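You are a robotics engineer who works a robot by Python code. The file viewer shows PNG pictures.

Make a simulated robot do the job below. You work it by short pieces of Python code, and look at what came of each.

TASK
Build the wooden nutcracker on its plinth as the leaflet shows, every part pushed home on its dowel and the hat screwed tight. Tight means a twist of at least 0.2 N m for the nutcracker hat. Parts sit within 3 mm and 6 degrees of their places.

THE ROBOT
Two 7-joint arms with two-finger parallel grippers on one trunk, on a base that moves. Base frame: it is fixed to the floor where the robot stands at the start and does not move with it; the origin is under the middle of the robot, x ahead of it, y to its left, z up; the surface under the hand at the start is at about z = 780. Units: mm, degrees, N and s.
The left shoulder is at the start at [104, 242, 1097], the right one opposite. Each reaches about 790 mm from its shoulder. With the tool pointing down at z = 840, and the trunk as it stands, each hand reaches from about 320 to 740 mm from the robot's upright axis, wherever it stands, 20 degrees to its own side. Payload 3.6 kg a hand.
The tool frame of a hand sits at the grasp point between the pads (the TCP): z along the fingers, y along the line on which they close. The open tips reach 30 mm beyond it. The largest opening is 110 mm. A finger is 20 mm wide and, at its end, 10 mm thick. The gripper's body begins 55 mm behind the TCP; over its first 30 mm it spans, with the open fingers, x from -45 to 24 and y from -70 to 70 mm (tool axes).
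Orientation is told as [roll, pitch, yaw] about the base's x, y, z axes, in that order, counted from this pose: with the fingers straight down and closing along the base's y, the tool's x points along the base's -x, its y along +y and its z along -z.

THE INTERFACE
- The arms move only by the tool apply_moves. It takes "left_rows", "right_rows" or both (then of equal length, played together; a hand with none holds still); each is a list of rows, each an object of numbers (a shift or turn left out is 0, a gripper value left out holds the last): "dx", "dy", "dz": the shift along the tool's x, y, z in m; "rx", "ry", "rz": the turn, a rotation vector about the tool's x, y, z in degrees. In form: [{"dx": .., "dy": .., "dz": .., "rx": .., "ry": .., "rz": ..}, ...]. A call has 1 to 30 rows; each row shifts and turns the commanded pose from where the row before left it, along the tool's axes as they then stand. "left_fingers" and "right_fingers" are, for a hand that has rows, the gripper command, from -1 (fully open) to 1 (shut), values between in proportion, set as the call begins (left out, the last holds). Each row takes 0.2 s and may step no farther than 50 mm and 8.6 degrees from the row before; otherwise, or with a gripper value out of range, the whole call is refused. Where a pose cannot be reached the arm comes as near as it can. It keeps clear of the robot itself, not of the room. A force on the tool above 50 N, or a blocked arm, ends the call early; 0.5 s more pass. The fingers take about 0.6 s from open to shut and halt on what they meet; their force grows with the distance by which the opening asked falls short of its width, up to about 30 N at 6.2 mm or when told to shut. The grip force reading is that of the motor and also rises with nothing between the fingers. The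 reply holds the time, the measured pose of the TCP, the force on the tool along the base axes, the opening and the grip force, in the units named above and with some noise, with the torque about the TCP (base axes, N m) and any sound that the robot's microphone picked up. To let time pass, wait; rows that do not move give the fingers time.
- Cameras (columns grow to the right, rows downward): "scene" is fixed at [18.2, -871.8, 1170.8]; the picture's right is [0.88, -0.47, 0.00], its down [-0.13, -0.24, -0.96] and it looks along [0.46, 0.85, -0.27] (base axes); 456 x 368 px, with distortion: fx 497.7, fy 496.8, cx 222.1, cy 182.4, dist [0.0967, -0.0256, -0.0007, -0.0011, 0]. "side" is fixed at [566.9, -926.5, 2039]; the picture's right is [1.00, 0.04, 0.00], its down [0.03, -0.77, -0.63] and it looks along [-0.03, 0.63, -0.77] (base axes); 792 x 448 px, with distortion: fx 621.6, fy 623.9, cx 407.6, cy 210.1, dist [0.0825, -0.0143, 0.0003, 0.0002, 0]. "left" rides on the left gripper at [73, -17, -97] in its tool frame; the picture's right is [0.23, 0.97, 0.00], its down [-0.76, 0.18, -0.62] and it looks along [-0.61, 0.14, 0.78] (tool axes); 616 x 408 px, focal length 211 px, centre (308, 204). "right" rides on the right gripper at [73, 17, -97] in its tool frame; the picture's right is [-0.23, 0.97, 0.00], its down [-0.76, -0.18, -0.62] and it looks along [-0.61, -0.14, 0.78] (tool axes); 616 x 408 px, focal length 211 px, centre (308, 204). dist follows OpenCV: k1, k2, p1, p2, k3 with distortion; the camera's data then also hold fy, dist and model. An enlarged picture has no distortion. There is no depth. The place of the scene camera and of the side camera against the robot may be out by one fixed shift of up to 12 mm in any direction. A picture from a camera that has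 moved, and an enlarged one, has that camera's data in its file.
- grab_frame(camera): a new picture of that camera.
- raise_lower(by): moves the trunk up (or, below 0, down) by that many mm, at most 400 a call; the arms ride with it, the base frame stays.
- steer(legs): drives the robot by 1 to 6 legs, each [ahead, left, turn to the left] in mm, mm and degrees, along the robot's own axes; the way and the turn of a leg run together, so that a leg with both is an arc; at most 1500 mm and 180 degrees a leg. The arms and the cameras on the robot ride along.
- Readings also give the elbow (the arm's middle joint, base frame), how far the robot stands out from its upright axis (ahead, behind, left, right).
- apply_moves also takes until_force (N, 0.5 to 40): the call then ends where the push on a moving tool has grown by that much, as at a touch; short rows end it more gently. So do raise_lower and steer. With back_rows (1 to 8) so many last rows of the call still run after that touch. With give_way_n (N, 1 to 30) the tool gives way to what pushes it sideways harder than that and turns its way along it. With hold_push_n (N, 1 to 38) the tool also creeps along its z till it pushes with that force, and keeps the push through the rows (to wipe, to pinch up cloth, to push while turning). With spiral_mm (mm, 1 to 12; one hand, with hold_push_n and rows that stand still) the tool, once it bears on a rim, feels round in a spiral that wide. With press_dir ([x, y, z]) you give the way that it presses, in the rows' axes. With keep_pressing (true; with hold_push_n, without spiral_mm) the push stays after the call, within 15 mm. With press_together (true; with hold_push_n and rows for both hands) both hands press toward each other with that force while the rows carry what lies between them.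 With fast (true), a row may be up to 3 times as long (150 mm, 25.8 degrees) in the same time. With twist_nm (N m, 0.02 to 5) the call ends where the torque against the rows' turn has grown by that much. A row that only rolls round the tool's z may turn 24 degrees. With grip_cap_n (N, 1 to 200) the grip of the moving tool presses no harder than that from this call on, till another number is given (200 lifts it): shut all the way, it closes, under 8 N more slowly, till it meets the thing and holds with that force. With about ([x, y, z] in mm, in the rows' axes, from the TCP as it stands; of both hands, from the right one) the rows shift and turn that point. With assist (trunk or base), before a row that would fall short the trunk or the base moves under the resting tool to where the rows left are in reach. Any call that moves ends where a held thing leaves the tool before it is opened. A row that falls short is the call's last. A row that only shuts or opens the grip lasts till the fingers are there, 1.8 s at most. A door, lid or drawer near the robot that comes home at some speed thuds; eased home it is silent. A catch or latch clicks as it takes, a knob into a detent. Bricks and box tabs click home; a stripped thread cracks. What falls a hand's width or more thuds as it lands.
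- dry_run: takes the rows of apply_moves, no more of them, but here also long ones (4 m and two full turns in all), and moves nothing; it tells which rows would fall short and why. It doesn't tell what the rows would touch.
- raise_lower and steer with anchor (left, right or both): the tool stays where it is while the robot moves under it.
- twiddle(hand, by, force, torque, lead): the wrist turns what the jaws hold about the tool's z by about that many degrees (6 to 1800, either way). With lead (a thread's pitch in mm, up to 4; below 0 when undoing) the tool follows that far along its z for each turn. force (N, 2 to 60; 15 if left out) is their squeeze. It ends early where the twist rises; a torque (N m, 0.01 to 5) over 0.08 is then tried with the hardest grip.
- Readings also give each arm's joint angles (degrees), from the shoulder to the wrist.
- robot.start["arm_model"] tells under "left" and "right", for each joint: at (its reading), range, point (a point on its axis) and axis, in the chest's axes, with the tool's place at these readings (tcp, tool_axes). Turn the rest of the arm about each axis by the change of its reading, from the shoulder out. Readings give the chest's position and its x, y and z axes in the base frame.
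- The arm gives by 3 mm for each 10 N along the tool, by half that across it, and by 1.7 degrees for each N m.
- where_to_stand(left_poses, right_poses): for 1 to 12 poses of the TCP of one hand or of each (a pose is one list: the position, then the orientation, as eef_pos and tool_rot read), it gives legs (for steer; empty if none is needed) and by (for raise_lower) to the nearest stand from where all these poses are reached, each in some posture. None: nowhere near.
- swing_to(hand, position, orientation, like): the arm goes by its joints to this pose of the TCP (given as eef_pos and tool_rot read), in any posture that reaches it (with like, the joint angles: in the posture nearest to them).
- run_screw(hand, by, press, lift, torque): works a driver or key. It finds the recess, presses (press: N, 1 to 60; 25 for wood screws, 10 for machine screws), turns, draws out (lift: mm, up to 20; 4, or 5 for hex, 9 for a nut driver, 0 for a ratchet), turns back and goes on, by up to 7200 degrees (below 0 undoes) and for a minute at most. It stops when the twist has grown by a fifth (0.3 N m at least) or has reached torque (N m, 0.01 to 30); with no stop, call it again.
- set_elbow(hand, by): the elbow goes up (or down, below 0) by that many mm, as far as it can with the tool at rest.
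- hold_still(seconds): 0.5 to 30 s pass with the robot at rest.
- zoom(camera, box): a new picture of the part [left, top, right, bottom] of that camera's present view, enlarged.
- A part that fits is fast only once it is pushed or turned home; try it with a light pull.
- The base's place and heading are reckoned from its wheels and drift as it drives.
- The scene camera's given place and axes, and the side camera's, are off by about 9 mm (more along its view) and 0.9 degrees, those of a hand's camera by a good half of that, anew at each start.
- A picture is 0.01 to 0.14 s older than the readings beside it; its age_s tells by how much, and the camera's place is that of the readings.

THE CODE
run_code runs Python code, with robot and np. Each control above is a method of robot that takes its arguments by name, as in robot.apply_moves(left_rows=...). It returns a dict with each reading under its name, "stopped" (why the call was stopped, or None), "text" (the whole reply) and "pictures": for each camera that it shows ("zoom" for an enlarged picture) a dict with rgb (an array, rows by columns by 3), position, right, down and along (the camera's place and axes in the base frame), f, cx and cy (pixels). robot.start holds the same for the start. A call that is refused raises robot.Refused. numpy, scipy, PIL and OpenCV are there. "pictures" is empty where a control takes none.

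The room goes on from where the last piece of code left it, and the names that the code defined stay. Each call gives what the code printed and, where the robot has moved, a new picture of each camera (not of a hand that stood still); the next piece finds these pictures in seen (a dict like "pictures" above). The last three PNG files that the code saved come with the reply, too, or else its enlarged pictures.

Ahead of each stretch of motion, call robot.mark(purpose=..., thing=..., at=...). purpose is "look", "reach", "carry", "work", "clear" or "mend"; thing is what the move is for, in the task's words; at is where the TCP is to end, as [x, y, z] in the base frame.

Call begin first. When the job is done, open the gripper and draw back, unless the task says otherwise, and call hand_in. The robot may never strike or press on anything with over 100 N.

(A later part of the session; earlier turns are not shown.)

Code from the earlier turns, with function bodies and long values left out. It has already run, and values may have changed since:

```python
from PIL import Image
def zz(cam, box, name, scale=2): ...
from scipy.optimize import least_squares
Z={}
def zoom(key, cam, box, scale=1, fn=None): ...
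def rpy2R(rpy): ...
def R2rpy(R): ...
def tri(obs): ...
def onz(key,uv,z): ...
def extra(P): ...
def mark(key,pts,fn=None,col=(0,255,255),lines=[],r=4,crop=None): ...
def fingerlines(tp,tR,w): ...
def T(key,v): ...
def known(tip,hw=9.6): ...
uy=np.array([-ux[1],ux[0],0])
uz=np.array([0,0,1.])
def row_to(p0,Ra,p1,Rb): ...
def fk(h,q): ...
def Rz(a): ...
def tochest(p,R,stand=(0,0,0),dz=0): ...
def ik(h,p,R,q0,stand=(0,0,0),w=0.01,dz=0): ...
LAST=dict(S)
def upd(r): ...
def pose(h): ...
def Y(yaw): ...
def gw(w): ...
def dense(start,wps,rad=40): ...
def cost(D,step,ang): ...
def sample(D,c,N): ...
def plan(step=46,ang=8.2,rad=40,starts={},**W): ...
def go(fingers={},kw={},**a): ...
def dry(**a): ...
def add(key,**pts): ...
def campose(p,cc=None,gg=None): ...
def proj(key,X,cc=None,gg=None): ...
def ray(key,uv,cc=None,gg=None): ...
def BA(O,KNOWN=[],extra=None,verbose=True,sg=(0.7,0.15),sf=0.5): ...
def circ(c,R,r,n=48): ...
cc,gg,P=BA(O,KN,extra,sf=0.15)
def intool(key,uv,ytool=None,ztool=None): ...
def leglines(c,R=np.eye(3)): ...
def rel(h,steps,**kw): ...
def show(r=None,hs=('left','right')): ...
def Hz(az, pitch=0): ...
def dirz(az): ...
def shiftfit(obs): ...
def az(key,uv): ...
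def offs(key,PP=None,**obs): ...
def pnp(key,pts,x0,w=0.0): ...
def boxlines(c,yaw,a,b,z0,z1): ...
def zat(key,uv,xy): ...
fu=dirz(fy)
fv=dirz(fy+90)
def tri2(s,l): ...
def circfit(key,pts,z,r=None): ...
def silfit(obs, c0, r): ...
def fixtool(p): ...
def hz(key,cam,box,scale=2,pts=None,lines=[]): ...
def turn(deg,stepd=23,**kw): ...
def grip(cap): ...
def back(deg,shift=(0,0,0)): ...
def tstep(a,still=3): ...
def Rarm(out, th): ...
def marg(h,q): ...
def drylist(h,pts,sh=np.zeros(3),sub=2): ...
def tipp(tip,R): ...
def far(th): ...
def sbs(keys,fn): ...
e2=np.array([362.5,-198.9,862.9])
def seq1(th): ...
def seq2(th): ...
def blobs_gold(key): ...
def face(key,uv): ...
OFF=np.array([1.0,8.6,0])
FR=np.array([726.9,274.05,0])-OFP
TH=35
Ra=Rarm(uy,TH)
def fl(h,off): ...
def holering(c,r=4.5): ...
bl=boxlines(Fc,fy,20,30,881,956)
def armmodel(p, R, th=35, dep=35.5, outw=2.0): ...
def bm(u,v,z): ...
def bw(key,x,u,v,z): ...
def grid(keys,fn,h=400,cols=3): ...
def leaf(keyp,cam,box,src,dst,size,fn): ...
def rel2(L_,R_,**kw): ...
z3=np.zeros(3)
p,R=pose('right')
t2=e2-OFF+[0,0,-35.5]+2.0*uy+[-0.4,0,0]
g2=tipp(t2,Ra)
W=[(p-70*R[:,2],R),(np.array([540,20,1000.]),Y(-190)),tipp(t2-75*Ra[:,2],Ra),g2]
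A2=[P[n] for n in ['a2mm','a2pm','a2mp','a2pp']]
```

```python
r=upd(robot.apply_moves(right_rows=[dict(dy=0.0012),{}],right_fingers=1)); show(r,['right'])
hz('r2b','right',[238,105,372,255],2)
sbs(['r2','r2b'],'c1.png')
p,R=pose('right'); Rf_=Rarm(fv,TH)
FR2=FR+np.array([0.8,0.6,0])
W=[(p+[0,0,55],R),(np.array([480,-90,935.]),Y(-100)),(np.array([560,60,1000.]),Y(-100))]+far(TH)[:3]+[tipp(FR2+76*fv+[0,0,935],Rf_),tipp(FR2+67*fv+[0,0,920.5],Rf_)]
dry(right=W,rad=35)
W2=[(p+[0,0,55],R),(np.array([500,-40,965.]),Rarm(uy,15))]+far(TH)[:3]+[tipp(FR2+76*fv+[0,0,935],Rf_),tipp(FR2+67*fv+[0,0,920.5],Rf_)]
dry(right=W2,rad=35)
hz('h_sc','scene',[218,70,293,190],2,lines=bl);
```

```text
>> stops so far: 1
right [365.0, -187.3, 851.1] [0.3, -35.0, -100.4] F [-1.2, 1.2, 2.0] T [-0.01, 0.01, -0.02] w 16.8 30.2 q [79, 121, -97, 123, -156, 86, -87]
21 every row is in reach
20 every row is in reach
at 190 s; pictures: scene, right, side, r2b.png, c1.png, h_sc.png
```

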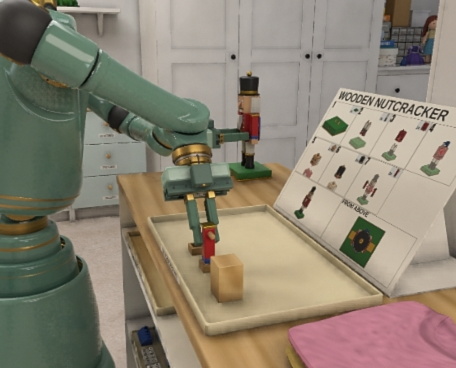

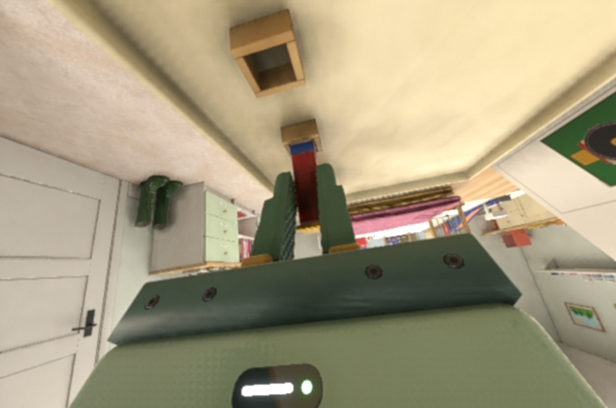

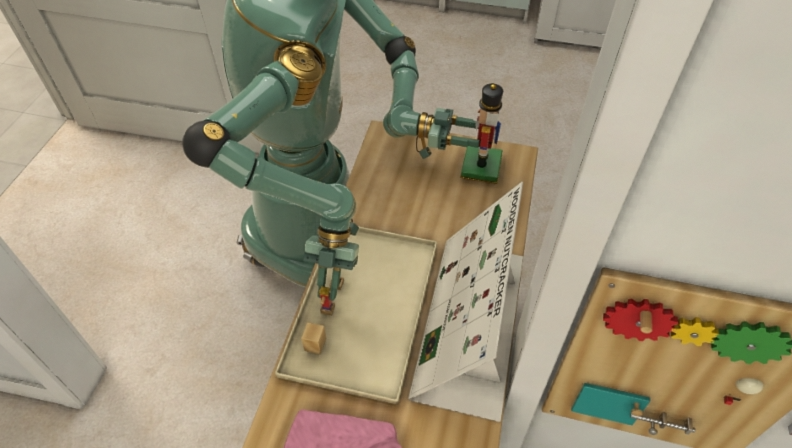

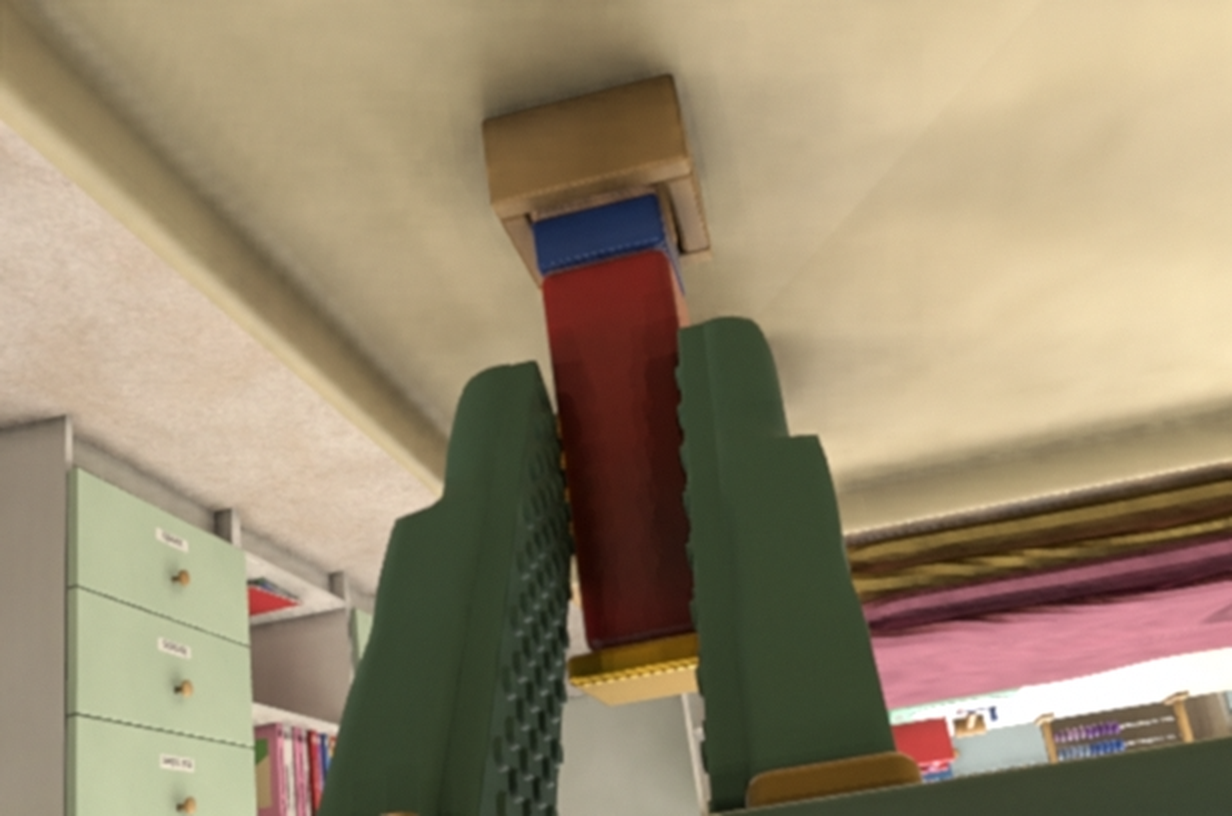

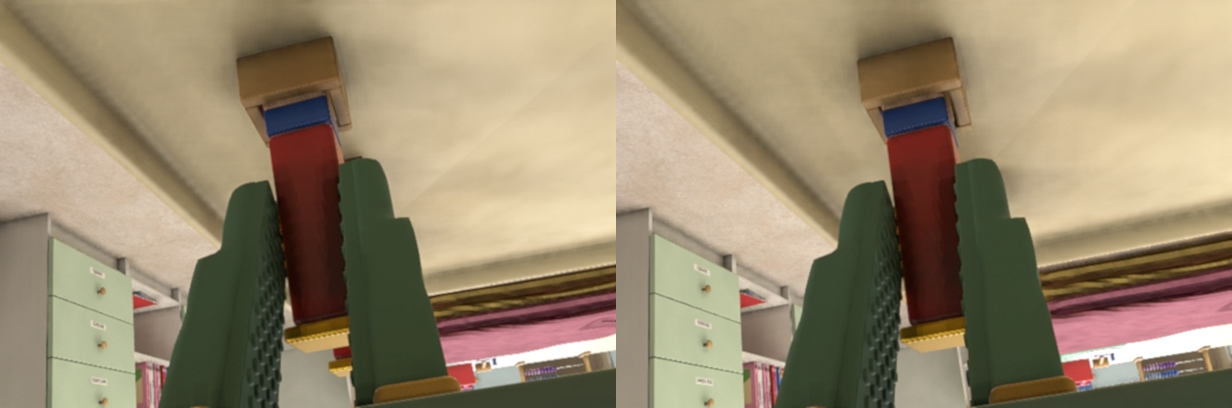

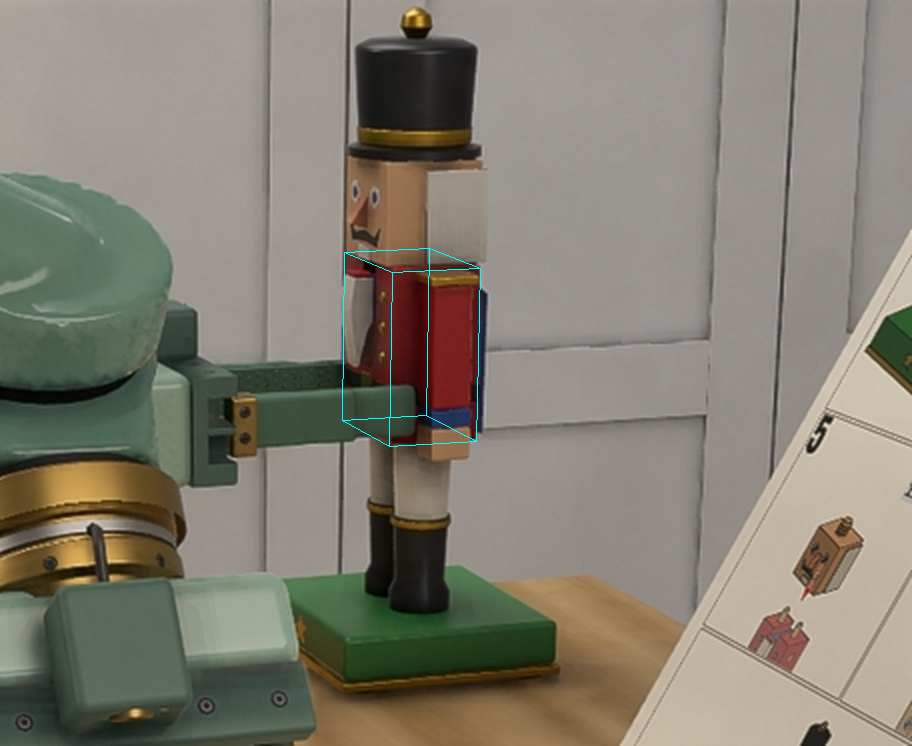

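```python
robot.mark(purpose='carry',thing='second arm',at=[float(x) for x in tipp(FR2+40*fv+[0,0,920.5],Rf_)[0]])
r=go(right=W2,rad=35); show(None,['left'])
hz('m_r','right',[260,115,360,255],2)
hz('m_l','left',[260,90,460,290],2)
hz('m_sd','side',[455,75,535,165],2,lines=bl);
```

```text
>> stops so far: 1
right [743.1, 351.4, 944.8] [-0.1, -34.9, -100.8] F [0.6, -0.4, 0.1] T [0.02, -0.01, -0.04] w 16.5 29.6 q [116, -2, -117, 56, -131, 136, -80]
left [685.2, 274.6, 898.7] [-109.4, -89.2, 99.2] F [-0.3, -1.1, -1.1] T [0.0, 0.05, -0.05] w 59.7 30.0 q [63, -15, -90, 77, -11, -98, 120]
at 194 s; pictures: scene, right, side, m_r.png, m_l.png, m_sd.png
```

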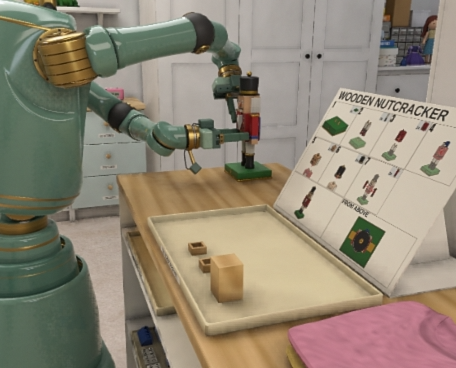

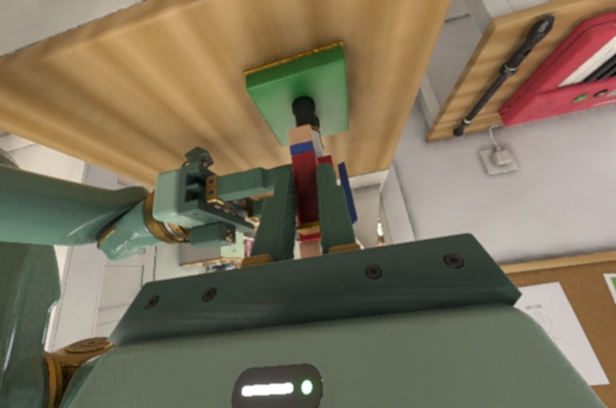

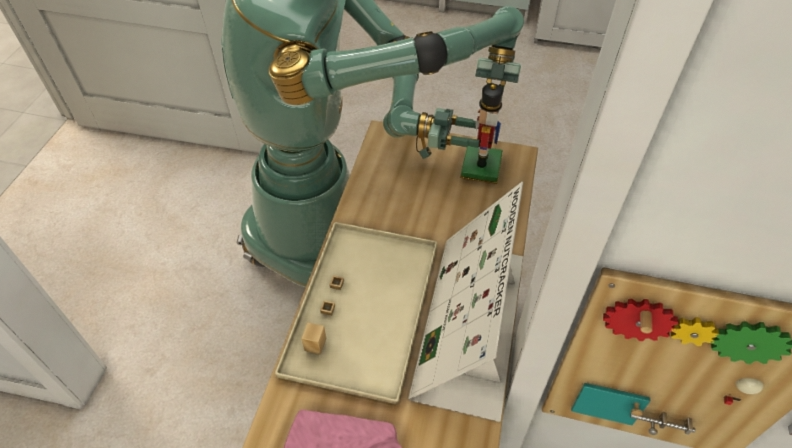

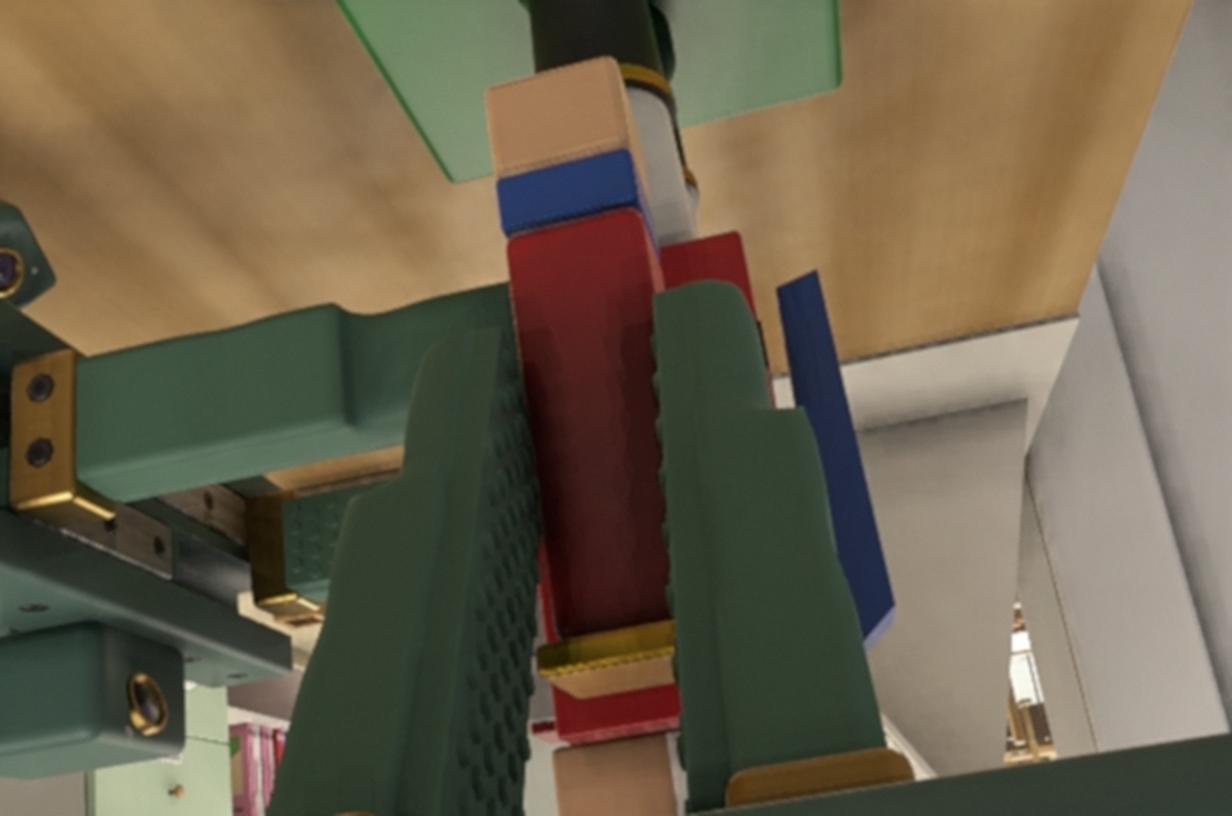

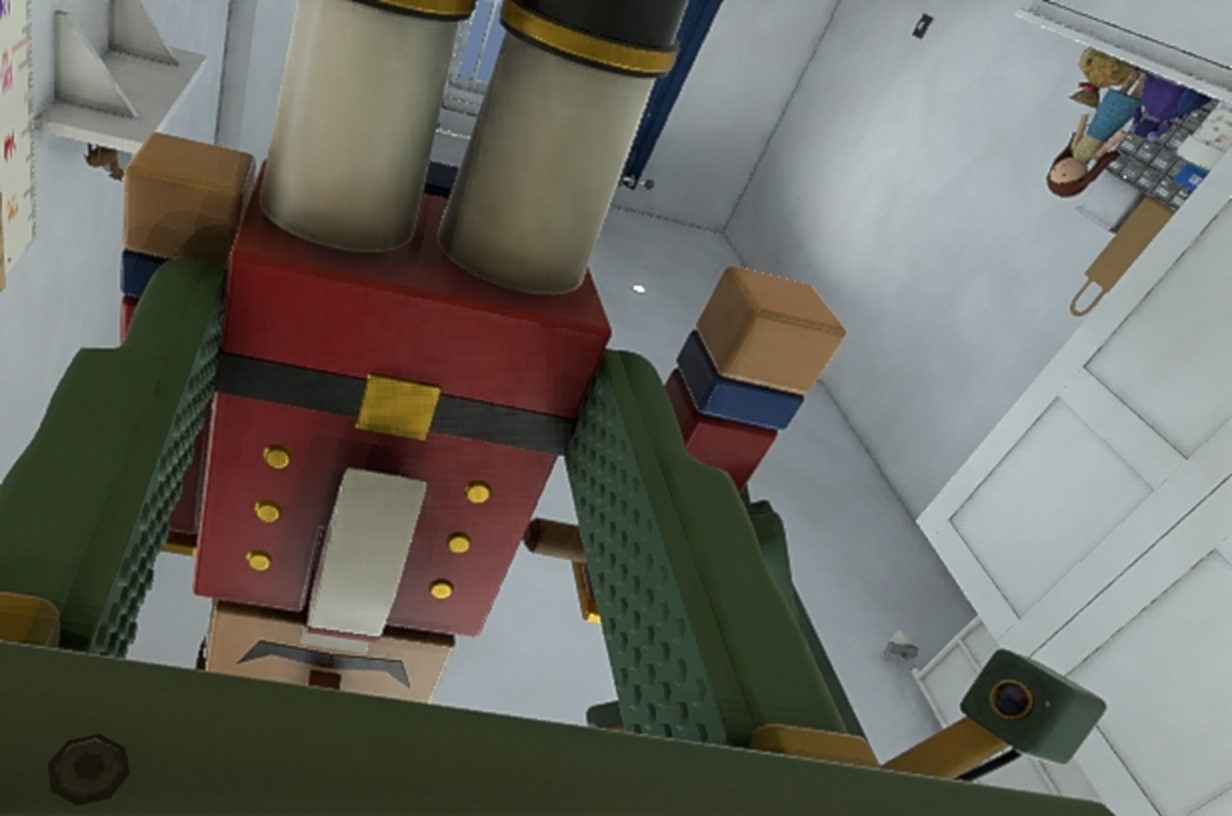

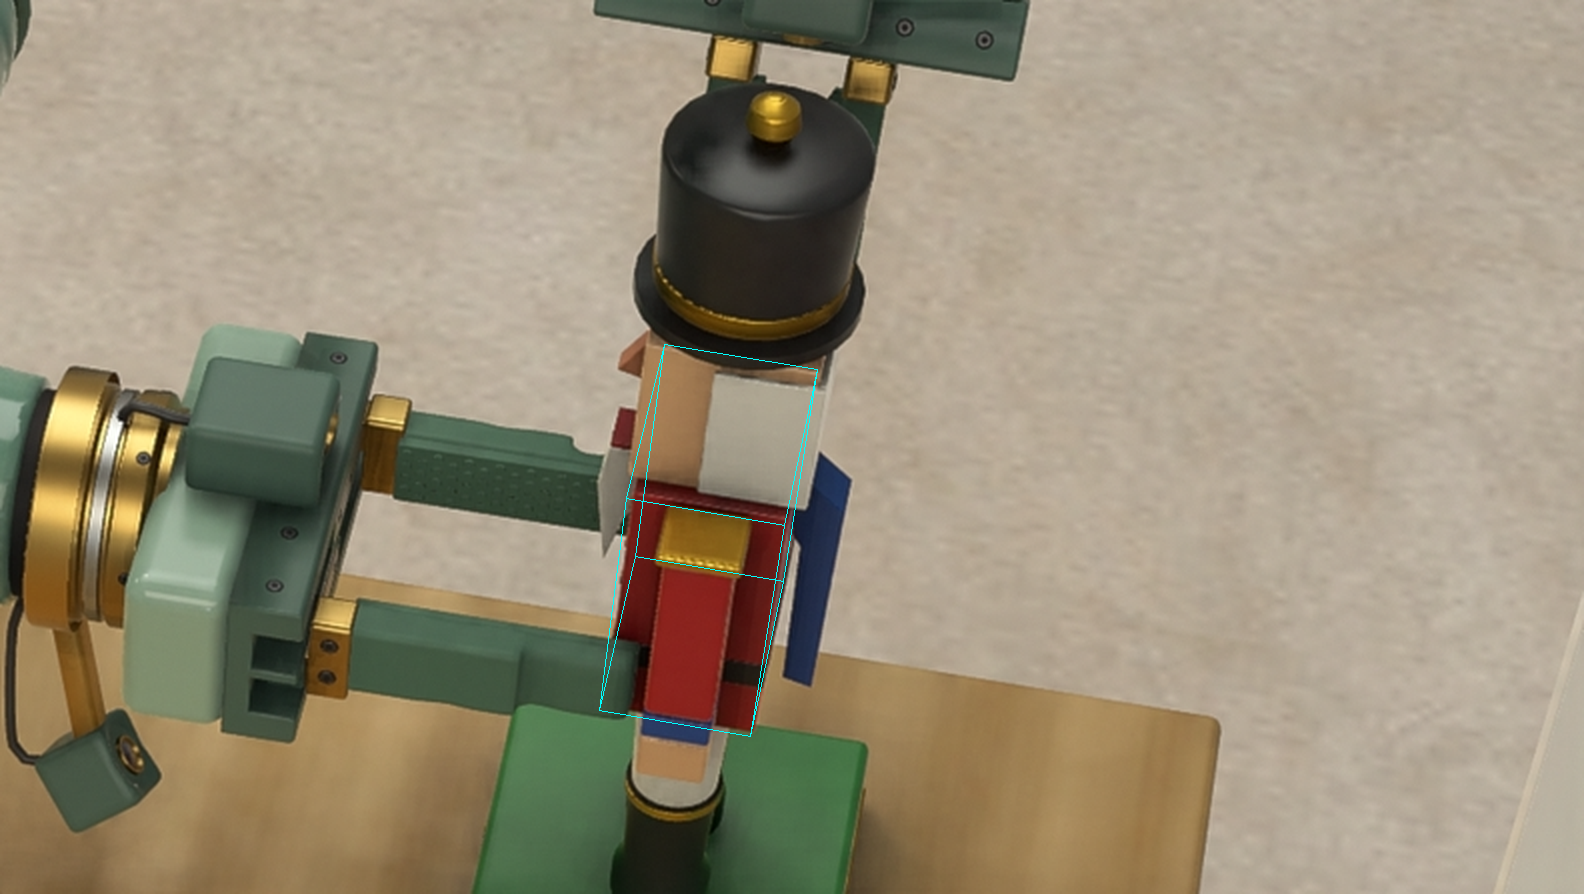

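```python
Rl_=Rarm(np.array([0,1.,0]),TH)  # local frame: x side (picture right?), y outward, z up
def loc2tool(v): return Rl_.T@np.array(v,float)
print(Rl_)
def fitface(key,pts,edges,x0):
    p=Z[key]
    def W_(x,s,o,z): return p['tp']+p['tR']@loc2tool(np.array([s,o,z])+x)
    def res(x):
        r_=[proj(key,W_(x,*m),gg={})-uv for m,uv in pts]
        for m1,m2,uv in edges:
            a=proj(key,W_(x,*m1),gg={}); b=proj(key,W_(x,*m2),gg={}); d=(b-a)/np.linalg.norm(b-a); e=np.array(uv)-a; r_.append([d[0]*e[1]-d[1]*e[0]])
        return np.concatenate(r_)
    s=least_squares(res,x0); print(key,'hole rel TCP (side,out,up)',s.x,'rms',np.sqrt((s.fun**2).mean())); return s.x
# origin: the hole; side face from -62 to +13
xa=fitface('j_r',[((-20,0,-62),(448,194)),((-20,0,13),(506,716))],[((-20,0,13),(20,0,13),(770,673)),((-20,0,-62),(20,0,-62),(670,146))],[0,-27,0])
xb=fitface('m_r',[((20,0,-62),(740,231)),((-20,0,13),(555,733))],[((-20,0,13),(20,0,13),(678,714)),((-20,0,-62),(20,0,-62),(662,248)),((-20,0,-62),(-20,0,13),(541,580)),((20,0,-62),(20,0,13),(772,395))],[0,-50,0])
x=pnp('m_l',[(bm(-20,-30,881),(231,250)),(bm(-20,30,881),(611,330)),(bm(-20,-30,956),(193,592)),(bm(-20,30,956),(480,636))],[-20,0,43,0,0,0],w=1.0)
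hz('m_l2','left',[335,190,415,260],2,pts=[bw('m_l',x,0,v,943) for v in(30,35,40,45,50)])
hz('m_r2','right',[270,195,350,255],2);
```

```text
[[ 0.    1.   -0.  ]
 [ 0.82 -0.   -0.57]
 [-0.57  0.   -0.82]]
j_r hole rel TCP (side,out,up) [  0.7  -31.14  -1.28] rms 1.2992081251128822
m_r hole rel TCP (side,out,up) [  0.41 -60.99  -2.45] rms 1.347602935192879
in tool [-23.36   0.17  46.85   0.18  -0.41  -0.13] rms 0.1770972264232883
at 194 s; pictures: m_l2.png, m_r2.png
```

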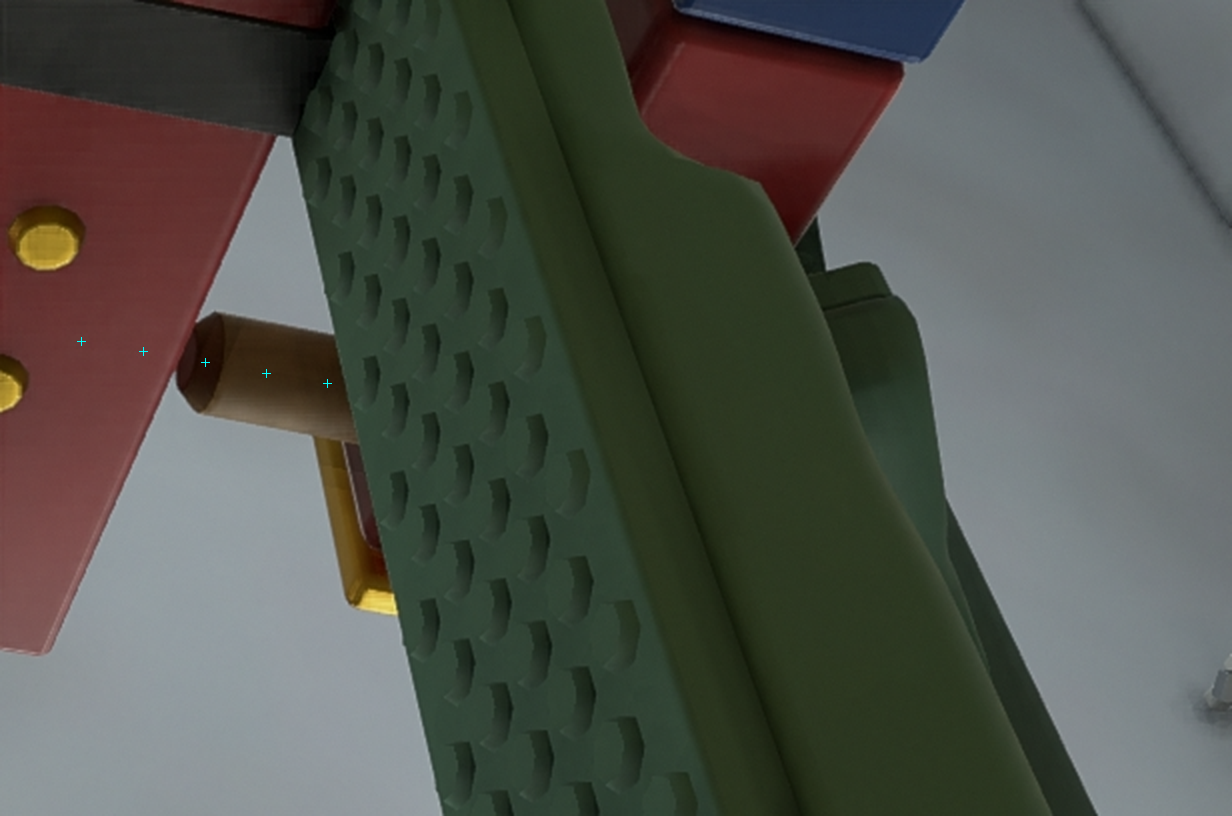

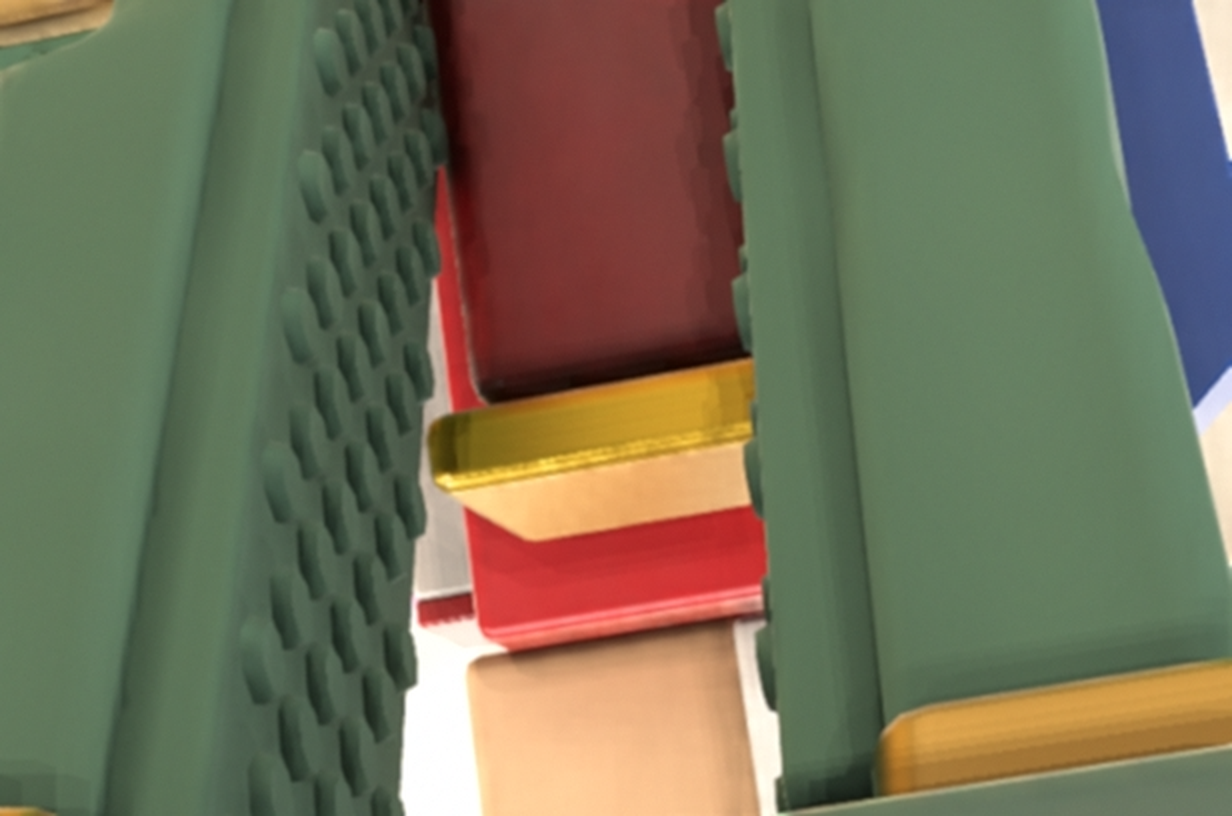

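```python
robot.mark(purpose='work',thing='second arm: push its dowel into the body',at=[float(v) for v in pose('right')[0]-28*fv])
p0,_=pose('right')
r=rel('right',[-4*fv-0.5*uz-0.2*fu]+[-4*fv]*5+[-2*fv]*5,until_force=6)
print('moved (u,v,z)',np.array([fu,fv,uz])@(pose('right')[0]-p0)); show(None,['left'])
hz('n_l','left',[260,90,460,290],2)
hz('n_r','right',[260,115,360,255],2);
```

```text
STOPPED: stopped in row 5 (right hand): the force on the tool changed by as much as was asked; the commanded pose now lies on the row's line, as far along as the tool got
  >> stops so far: 1
right [740.4, 342.6, 944.9] [-0.2, -34.9, -100.5] F [0.9, 1.3, -0.5] T [0.01, -0.03, 0.05] w 16.5 29.9 q [117, 0, -117, 59, -131, 136, -79]
moved (u,v,z) [-1.03 -9.15  0.1 ]
left [685.1, 274.0, 898.5] [-130.8, -89.6, 120.4] F [1.1, -1.4, -1.0] T [0.07, 0.02, -0.02] w 59.7 29.7 q [63, -15, -90, 77, -11, -97, 119]
at 195 s; pictures: scene, right, left, side, n_l.png, n_r.png
```

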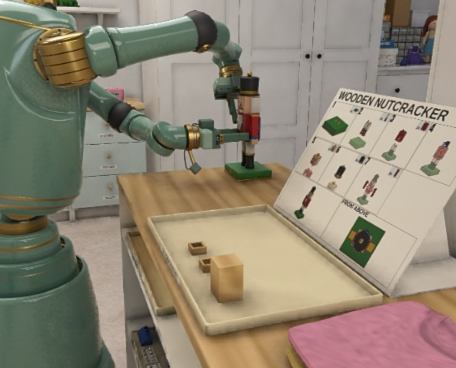

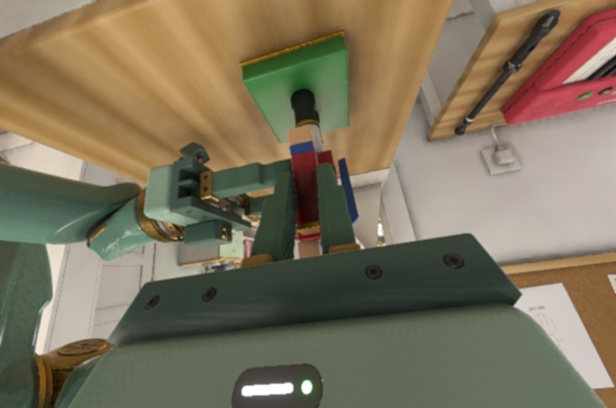

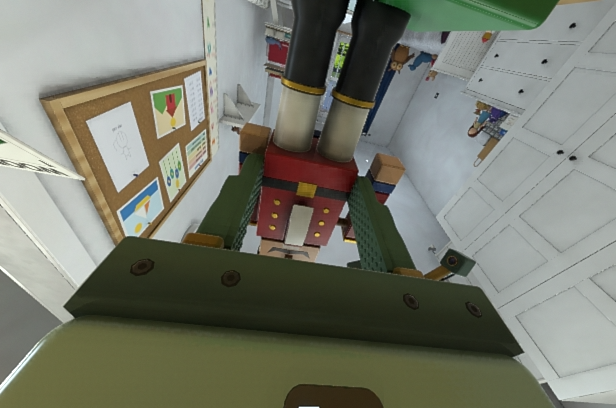

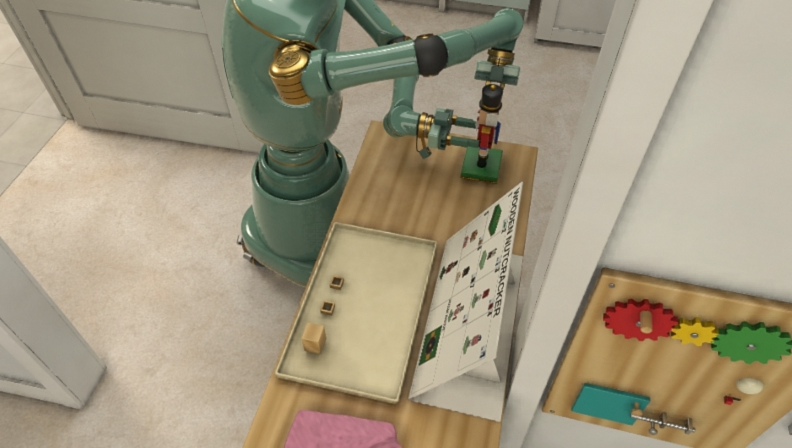

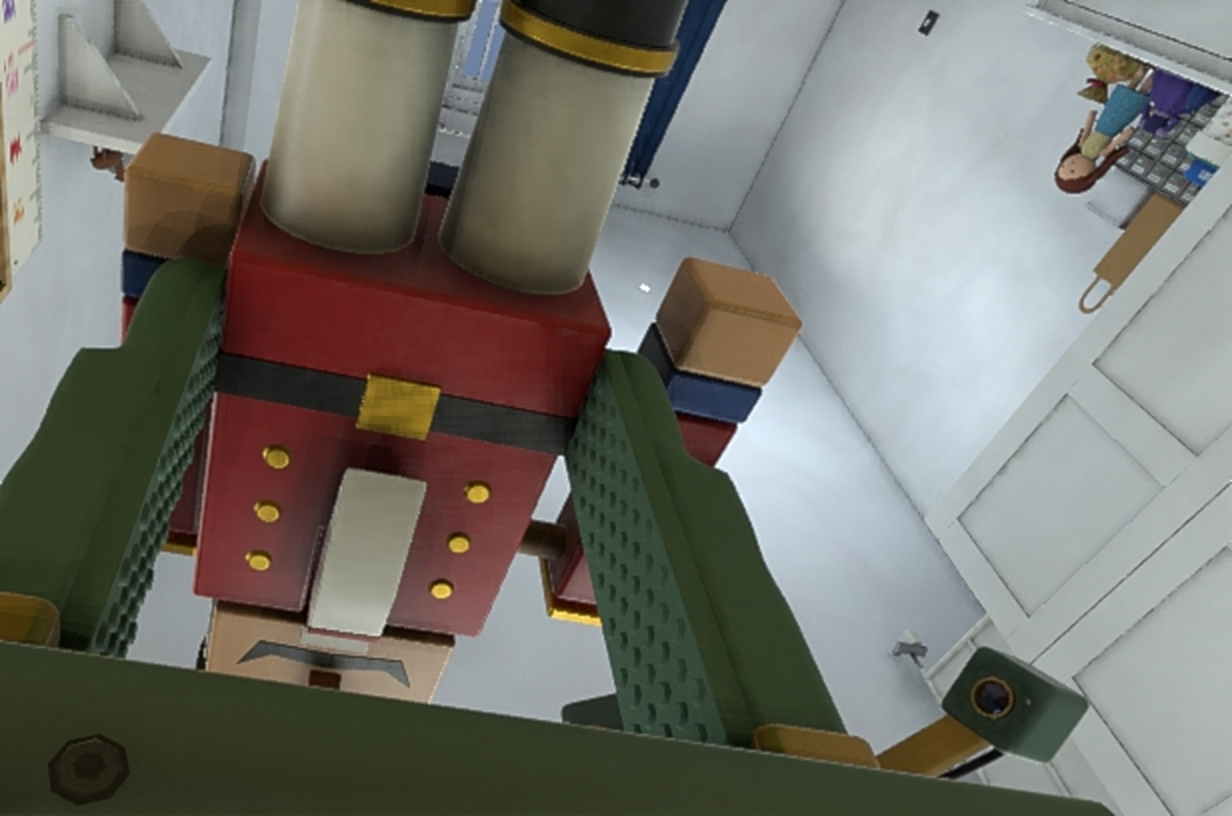

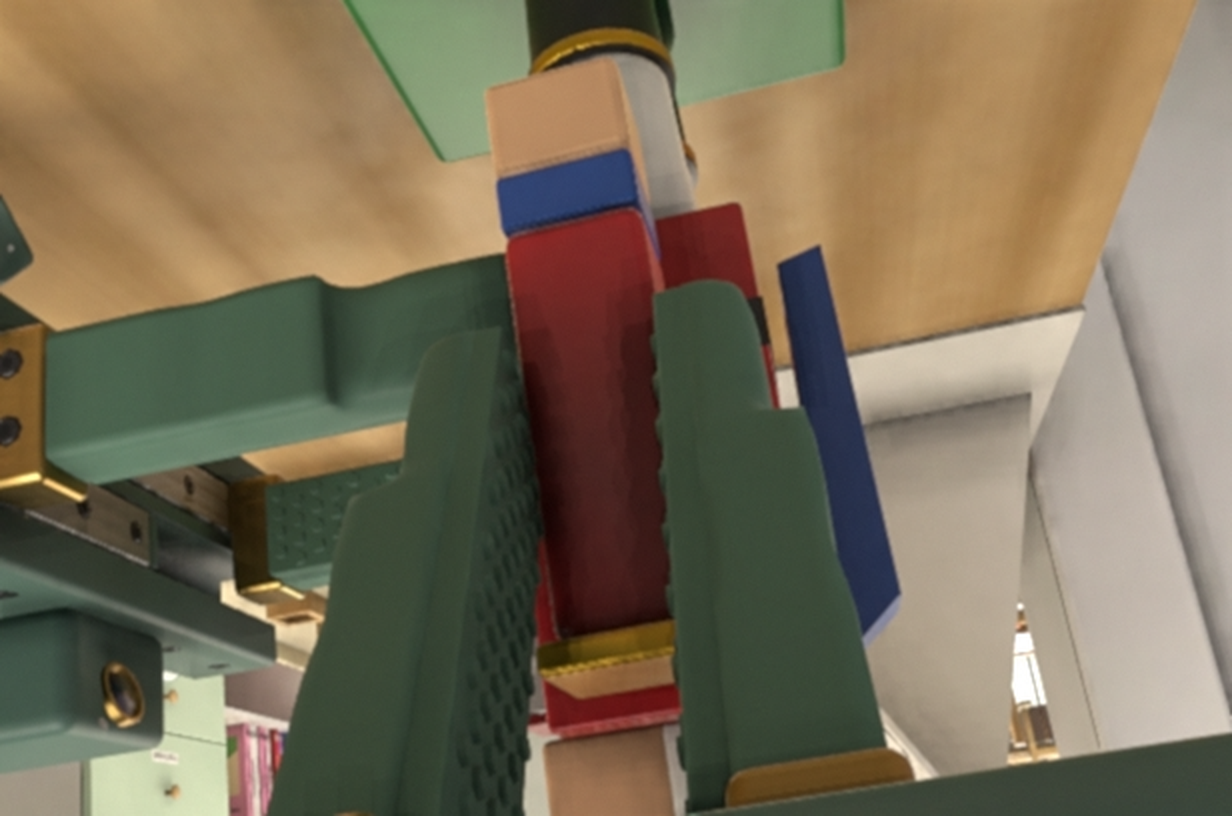

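```python
hz('n_l2','left',[325,190,405,260],2)
hz('n_l3','left',[360,135,440,205],2)
hz('n_r2','right',[270,195,350,255],2);
```

```text
at 195 s; pictures: n_l2.png, n_l3.png, n_r2.png
```

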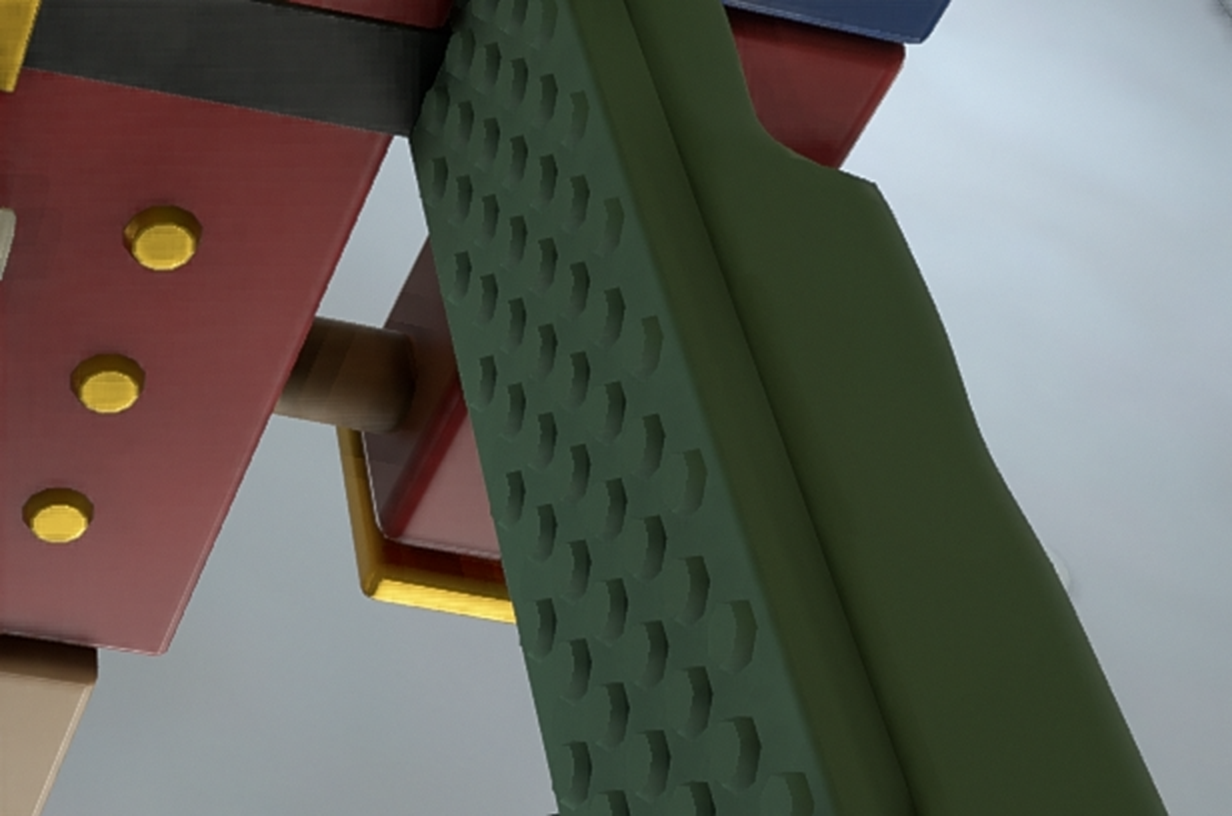

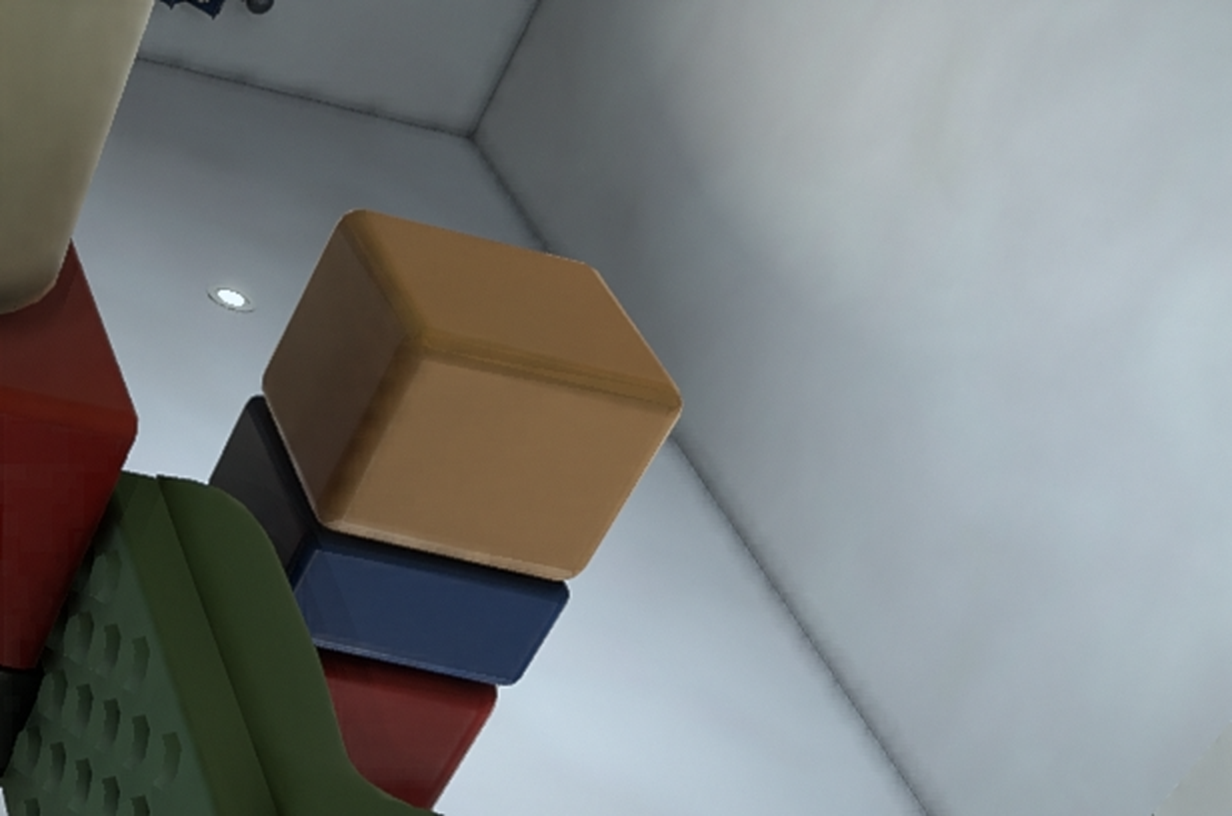

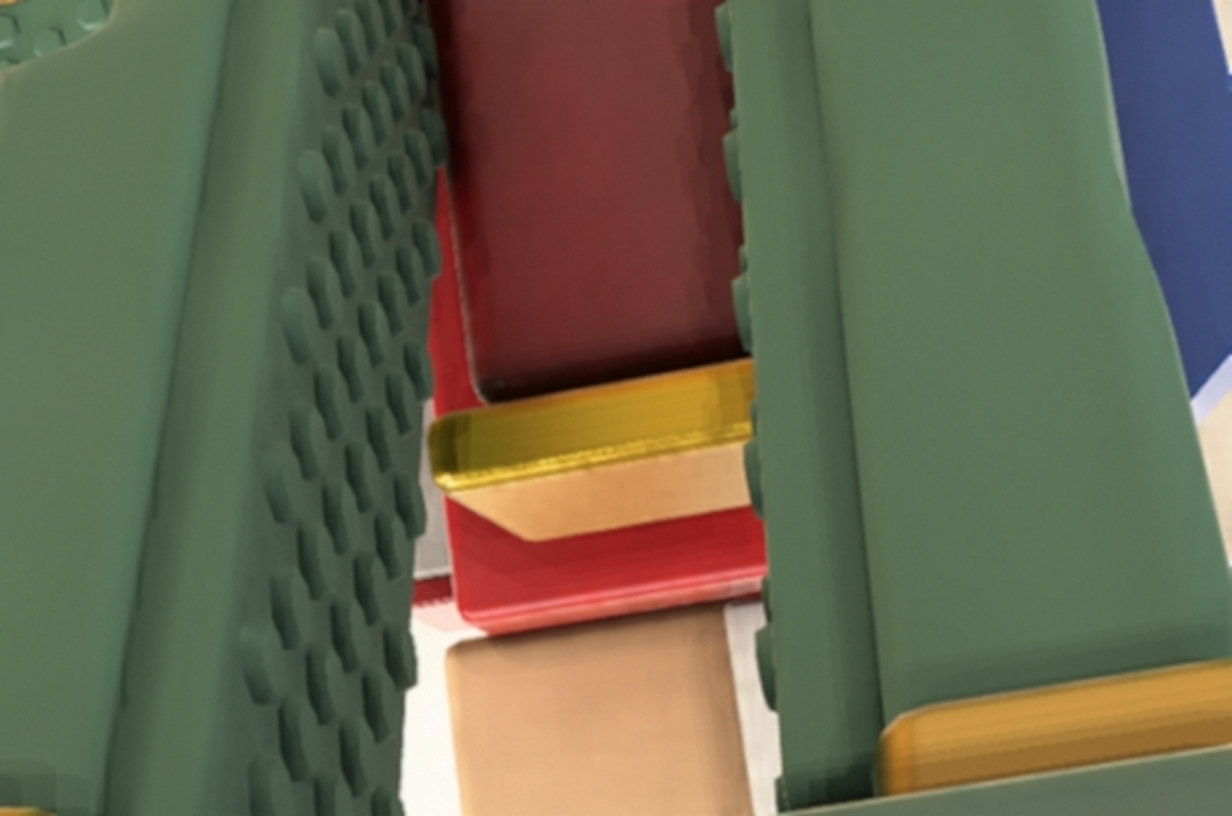

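```python
def cv(k1,uv,k2):
    c,d=ray(k1,uv,gg={}); p1=Z[k1]; dt=p1['tR'].T@d; ct=p1['tR'].T@(c-p1['tp']); p2=Z[k2]; return proj(k2,p2['tp']+p2['tR']@(ct+150*dt),gg={})
xb2=fitface('n_r',[((20,0,-62),(740,202)),((-20,0,13),cv('n_r2',(462,620),'n_r'))],[((-20,0,13),(20,0,13),cv('n_r2',(760,575),'n_r')),((-20,0,-62),(20,0,-62),(660,220)),((-20,0,-62),(-20,0,13),cv('n_r2',(432,400),'n_r')),((20,0,-62),(20,0,13),(776,395))],[0,-50,0])
def fitep(key,pts,x0):
    p=Z[key]
    def res(x): return np.concatenate([proj(key,p['tp']+p['tR']@loc2tool(np.array(m)+[x[0],-19.2,x[1]]),gg={})-uv for m,uv in pts])
    s=least_squares(res,x0); print(key,'dowel (side,up)',s.x,np.sqrt((s.fun**2).mean()))
fitep('j_r',[((-10.5,9.5,12),(533,677)),((-10.5,-9.5,12),(575,699))],[0,0])
fitep('n_r',[((-10.5,9.5,12),cv('n_r2',(437,489),'n_r')),((-10.5,-9.5,12),cv('n_r2',(530,541),'n_r'))],[0,0])
im=Image.fromarray(Z['j_r']['rgb']).crop((230,280,410,380)).resize((1260,700),Image.LANCZOS); im.save('c1.png')
im=Image.fromarray(Z['n_r']['rgb']).crop((230,280,410,380)).resize((1260,700),Image.LANCZOS); im.save('c2.png')
```

```text
n_r hole rel TCP (side,out,up) [  1.3  -50.66  -1.31] rms 1.245467411067523
j_r dowel (side,up) [ 0.36 -0.56] 1.36410921940812
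n_r dowel (side,up) [ 0.99 -0.56] 0.8778253534912563
at 195 s; pictures: c1.png, c2.png
```

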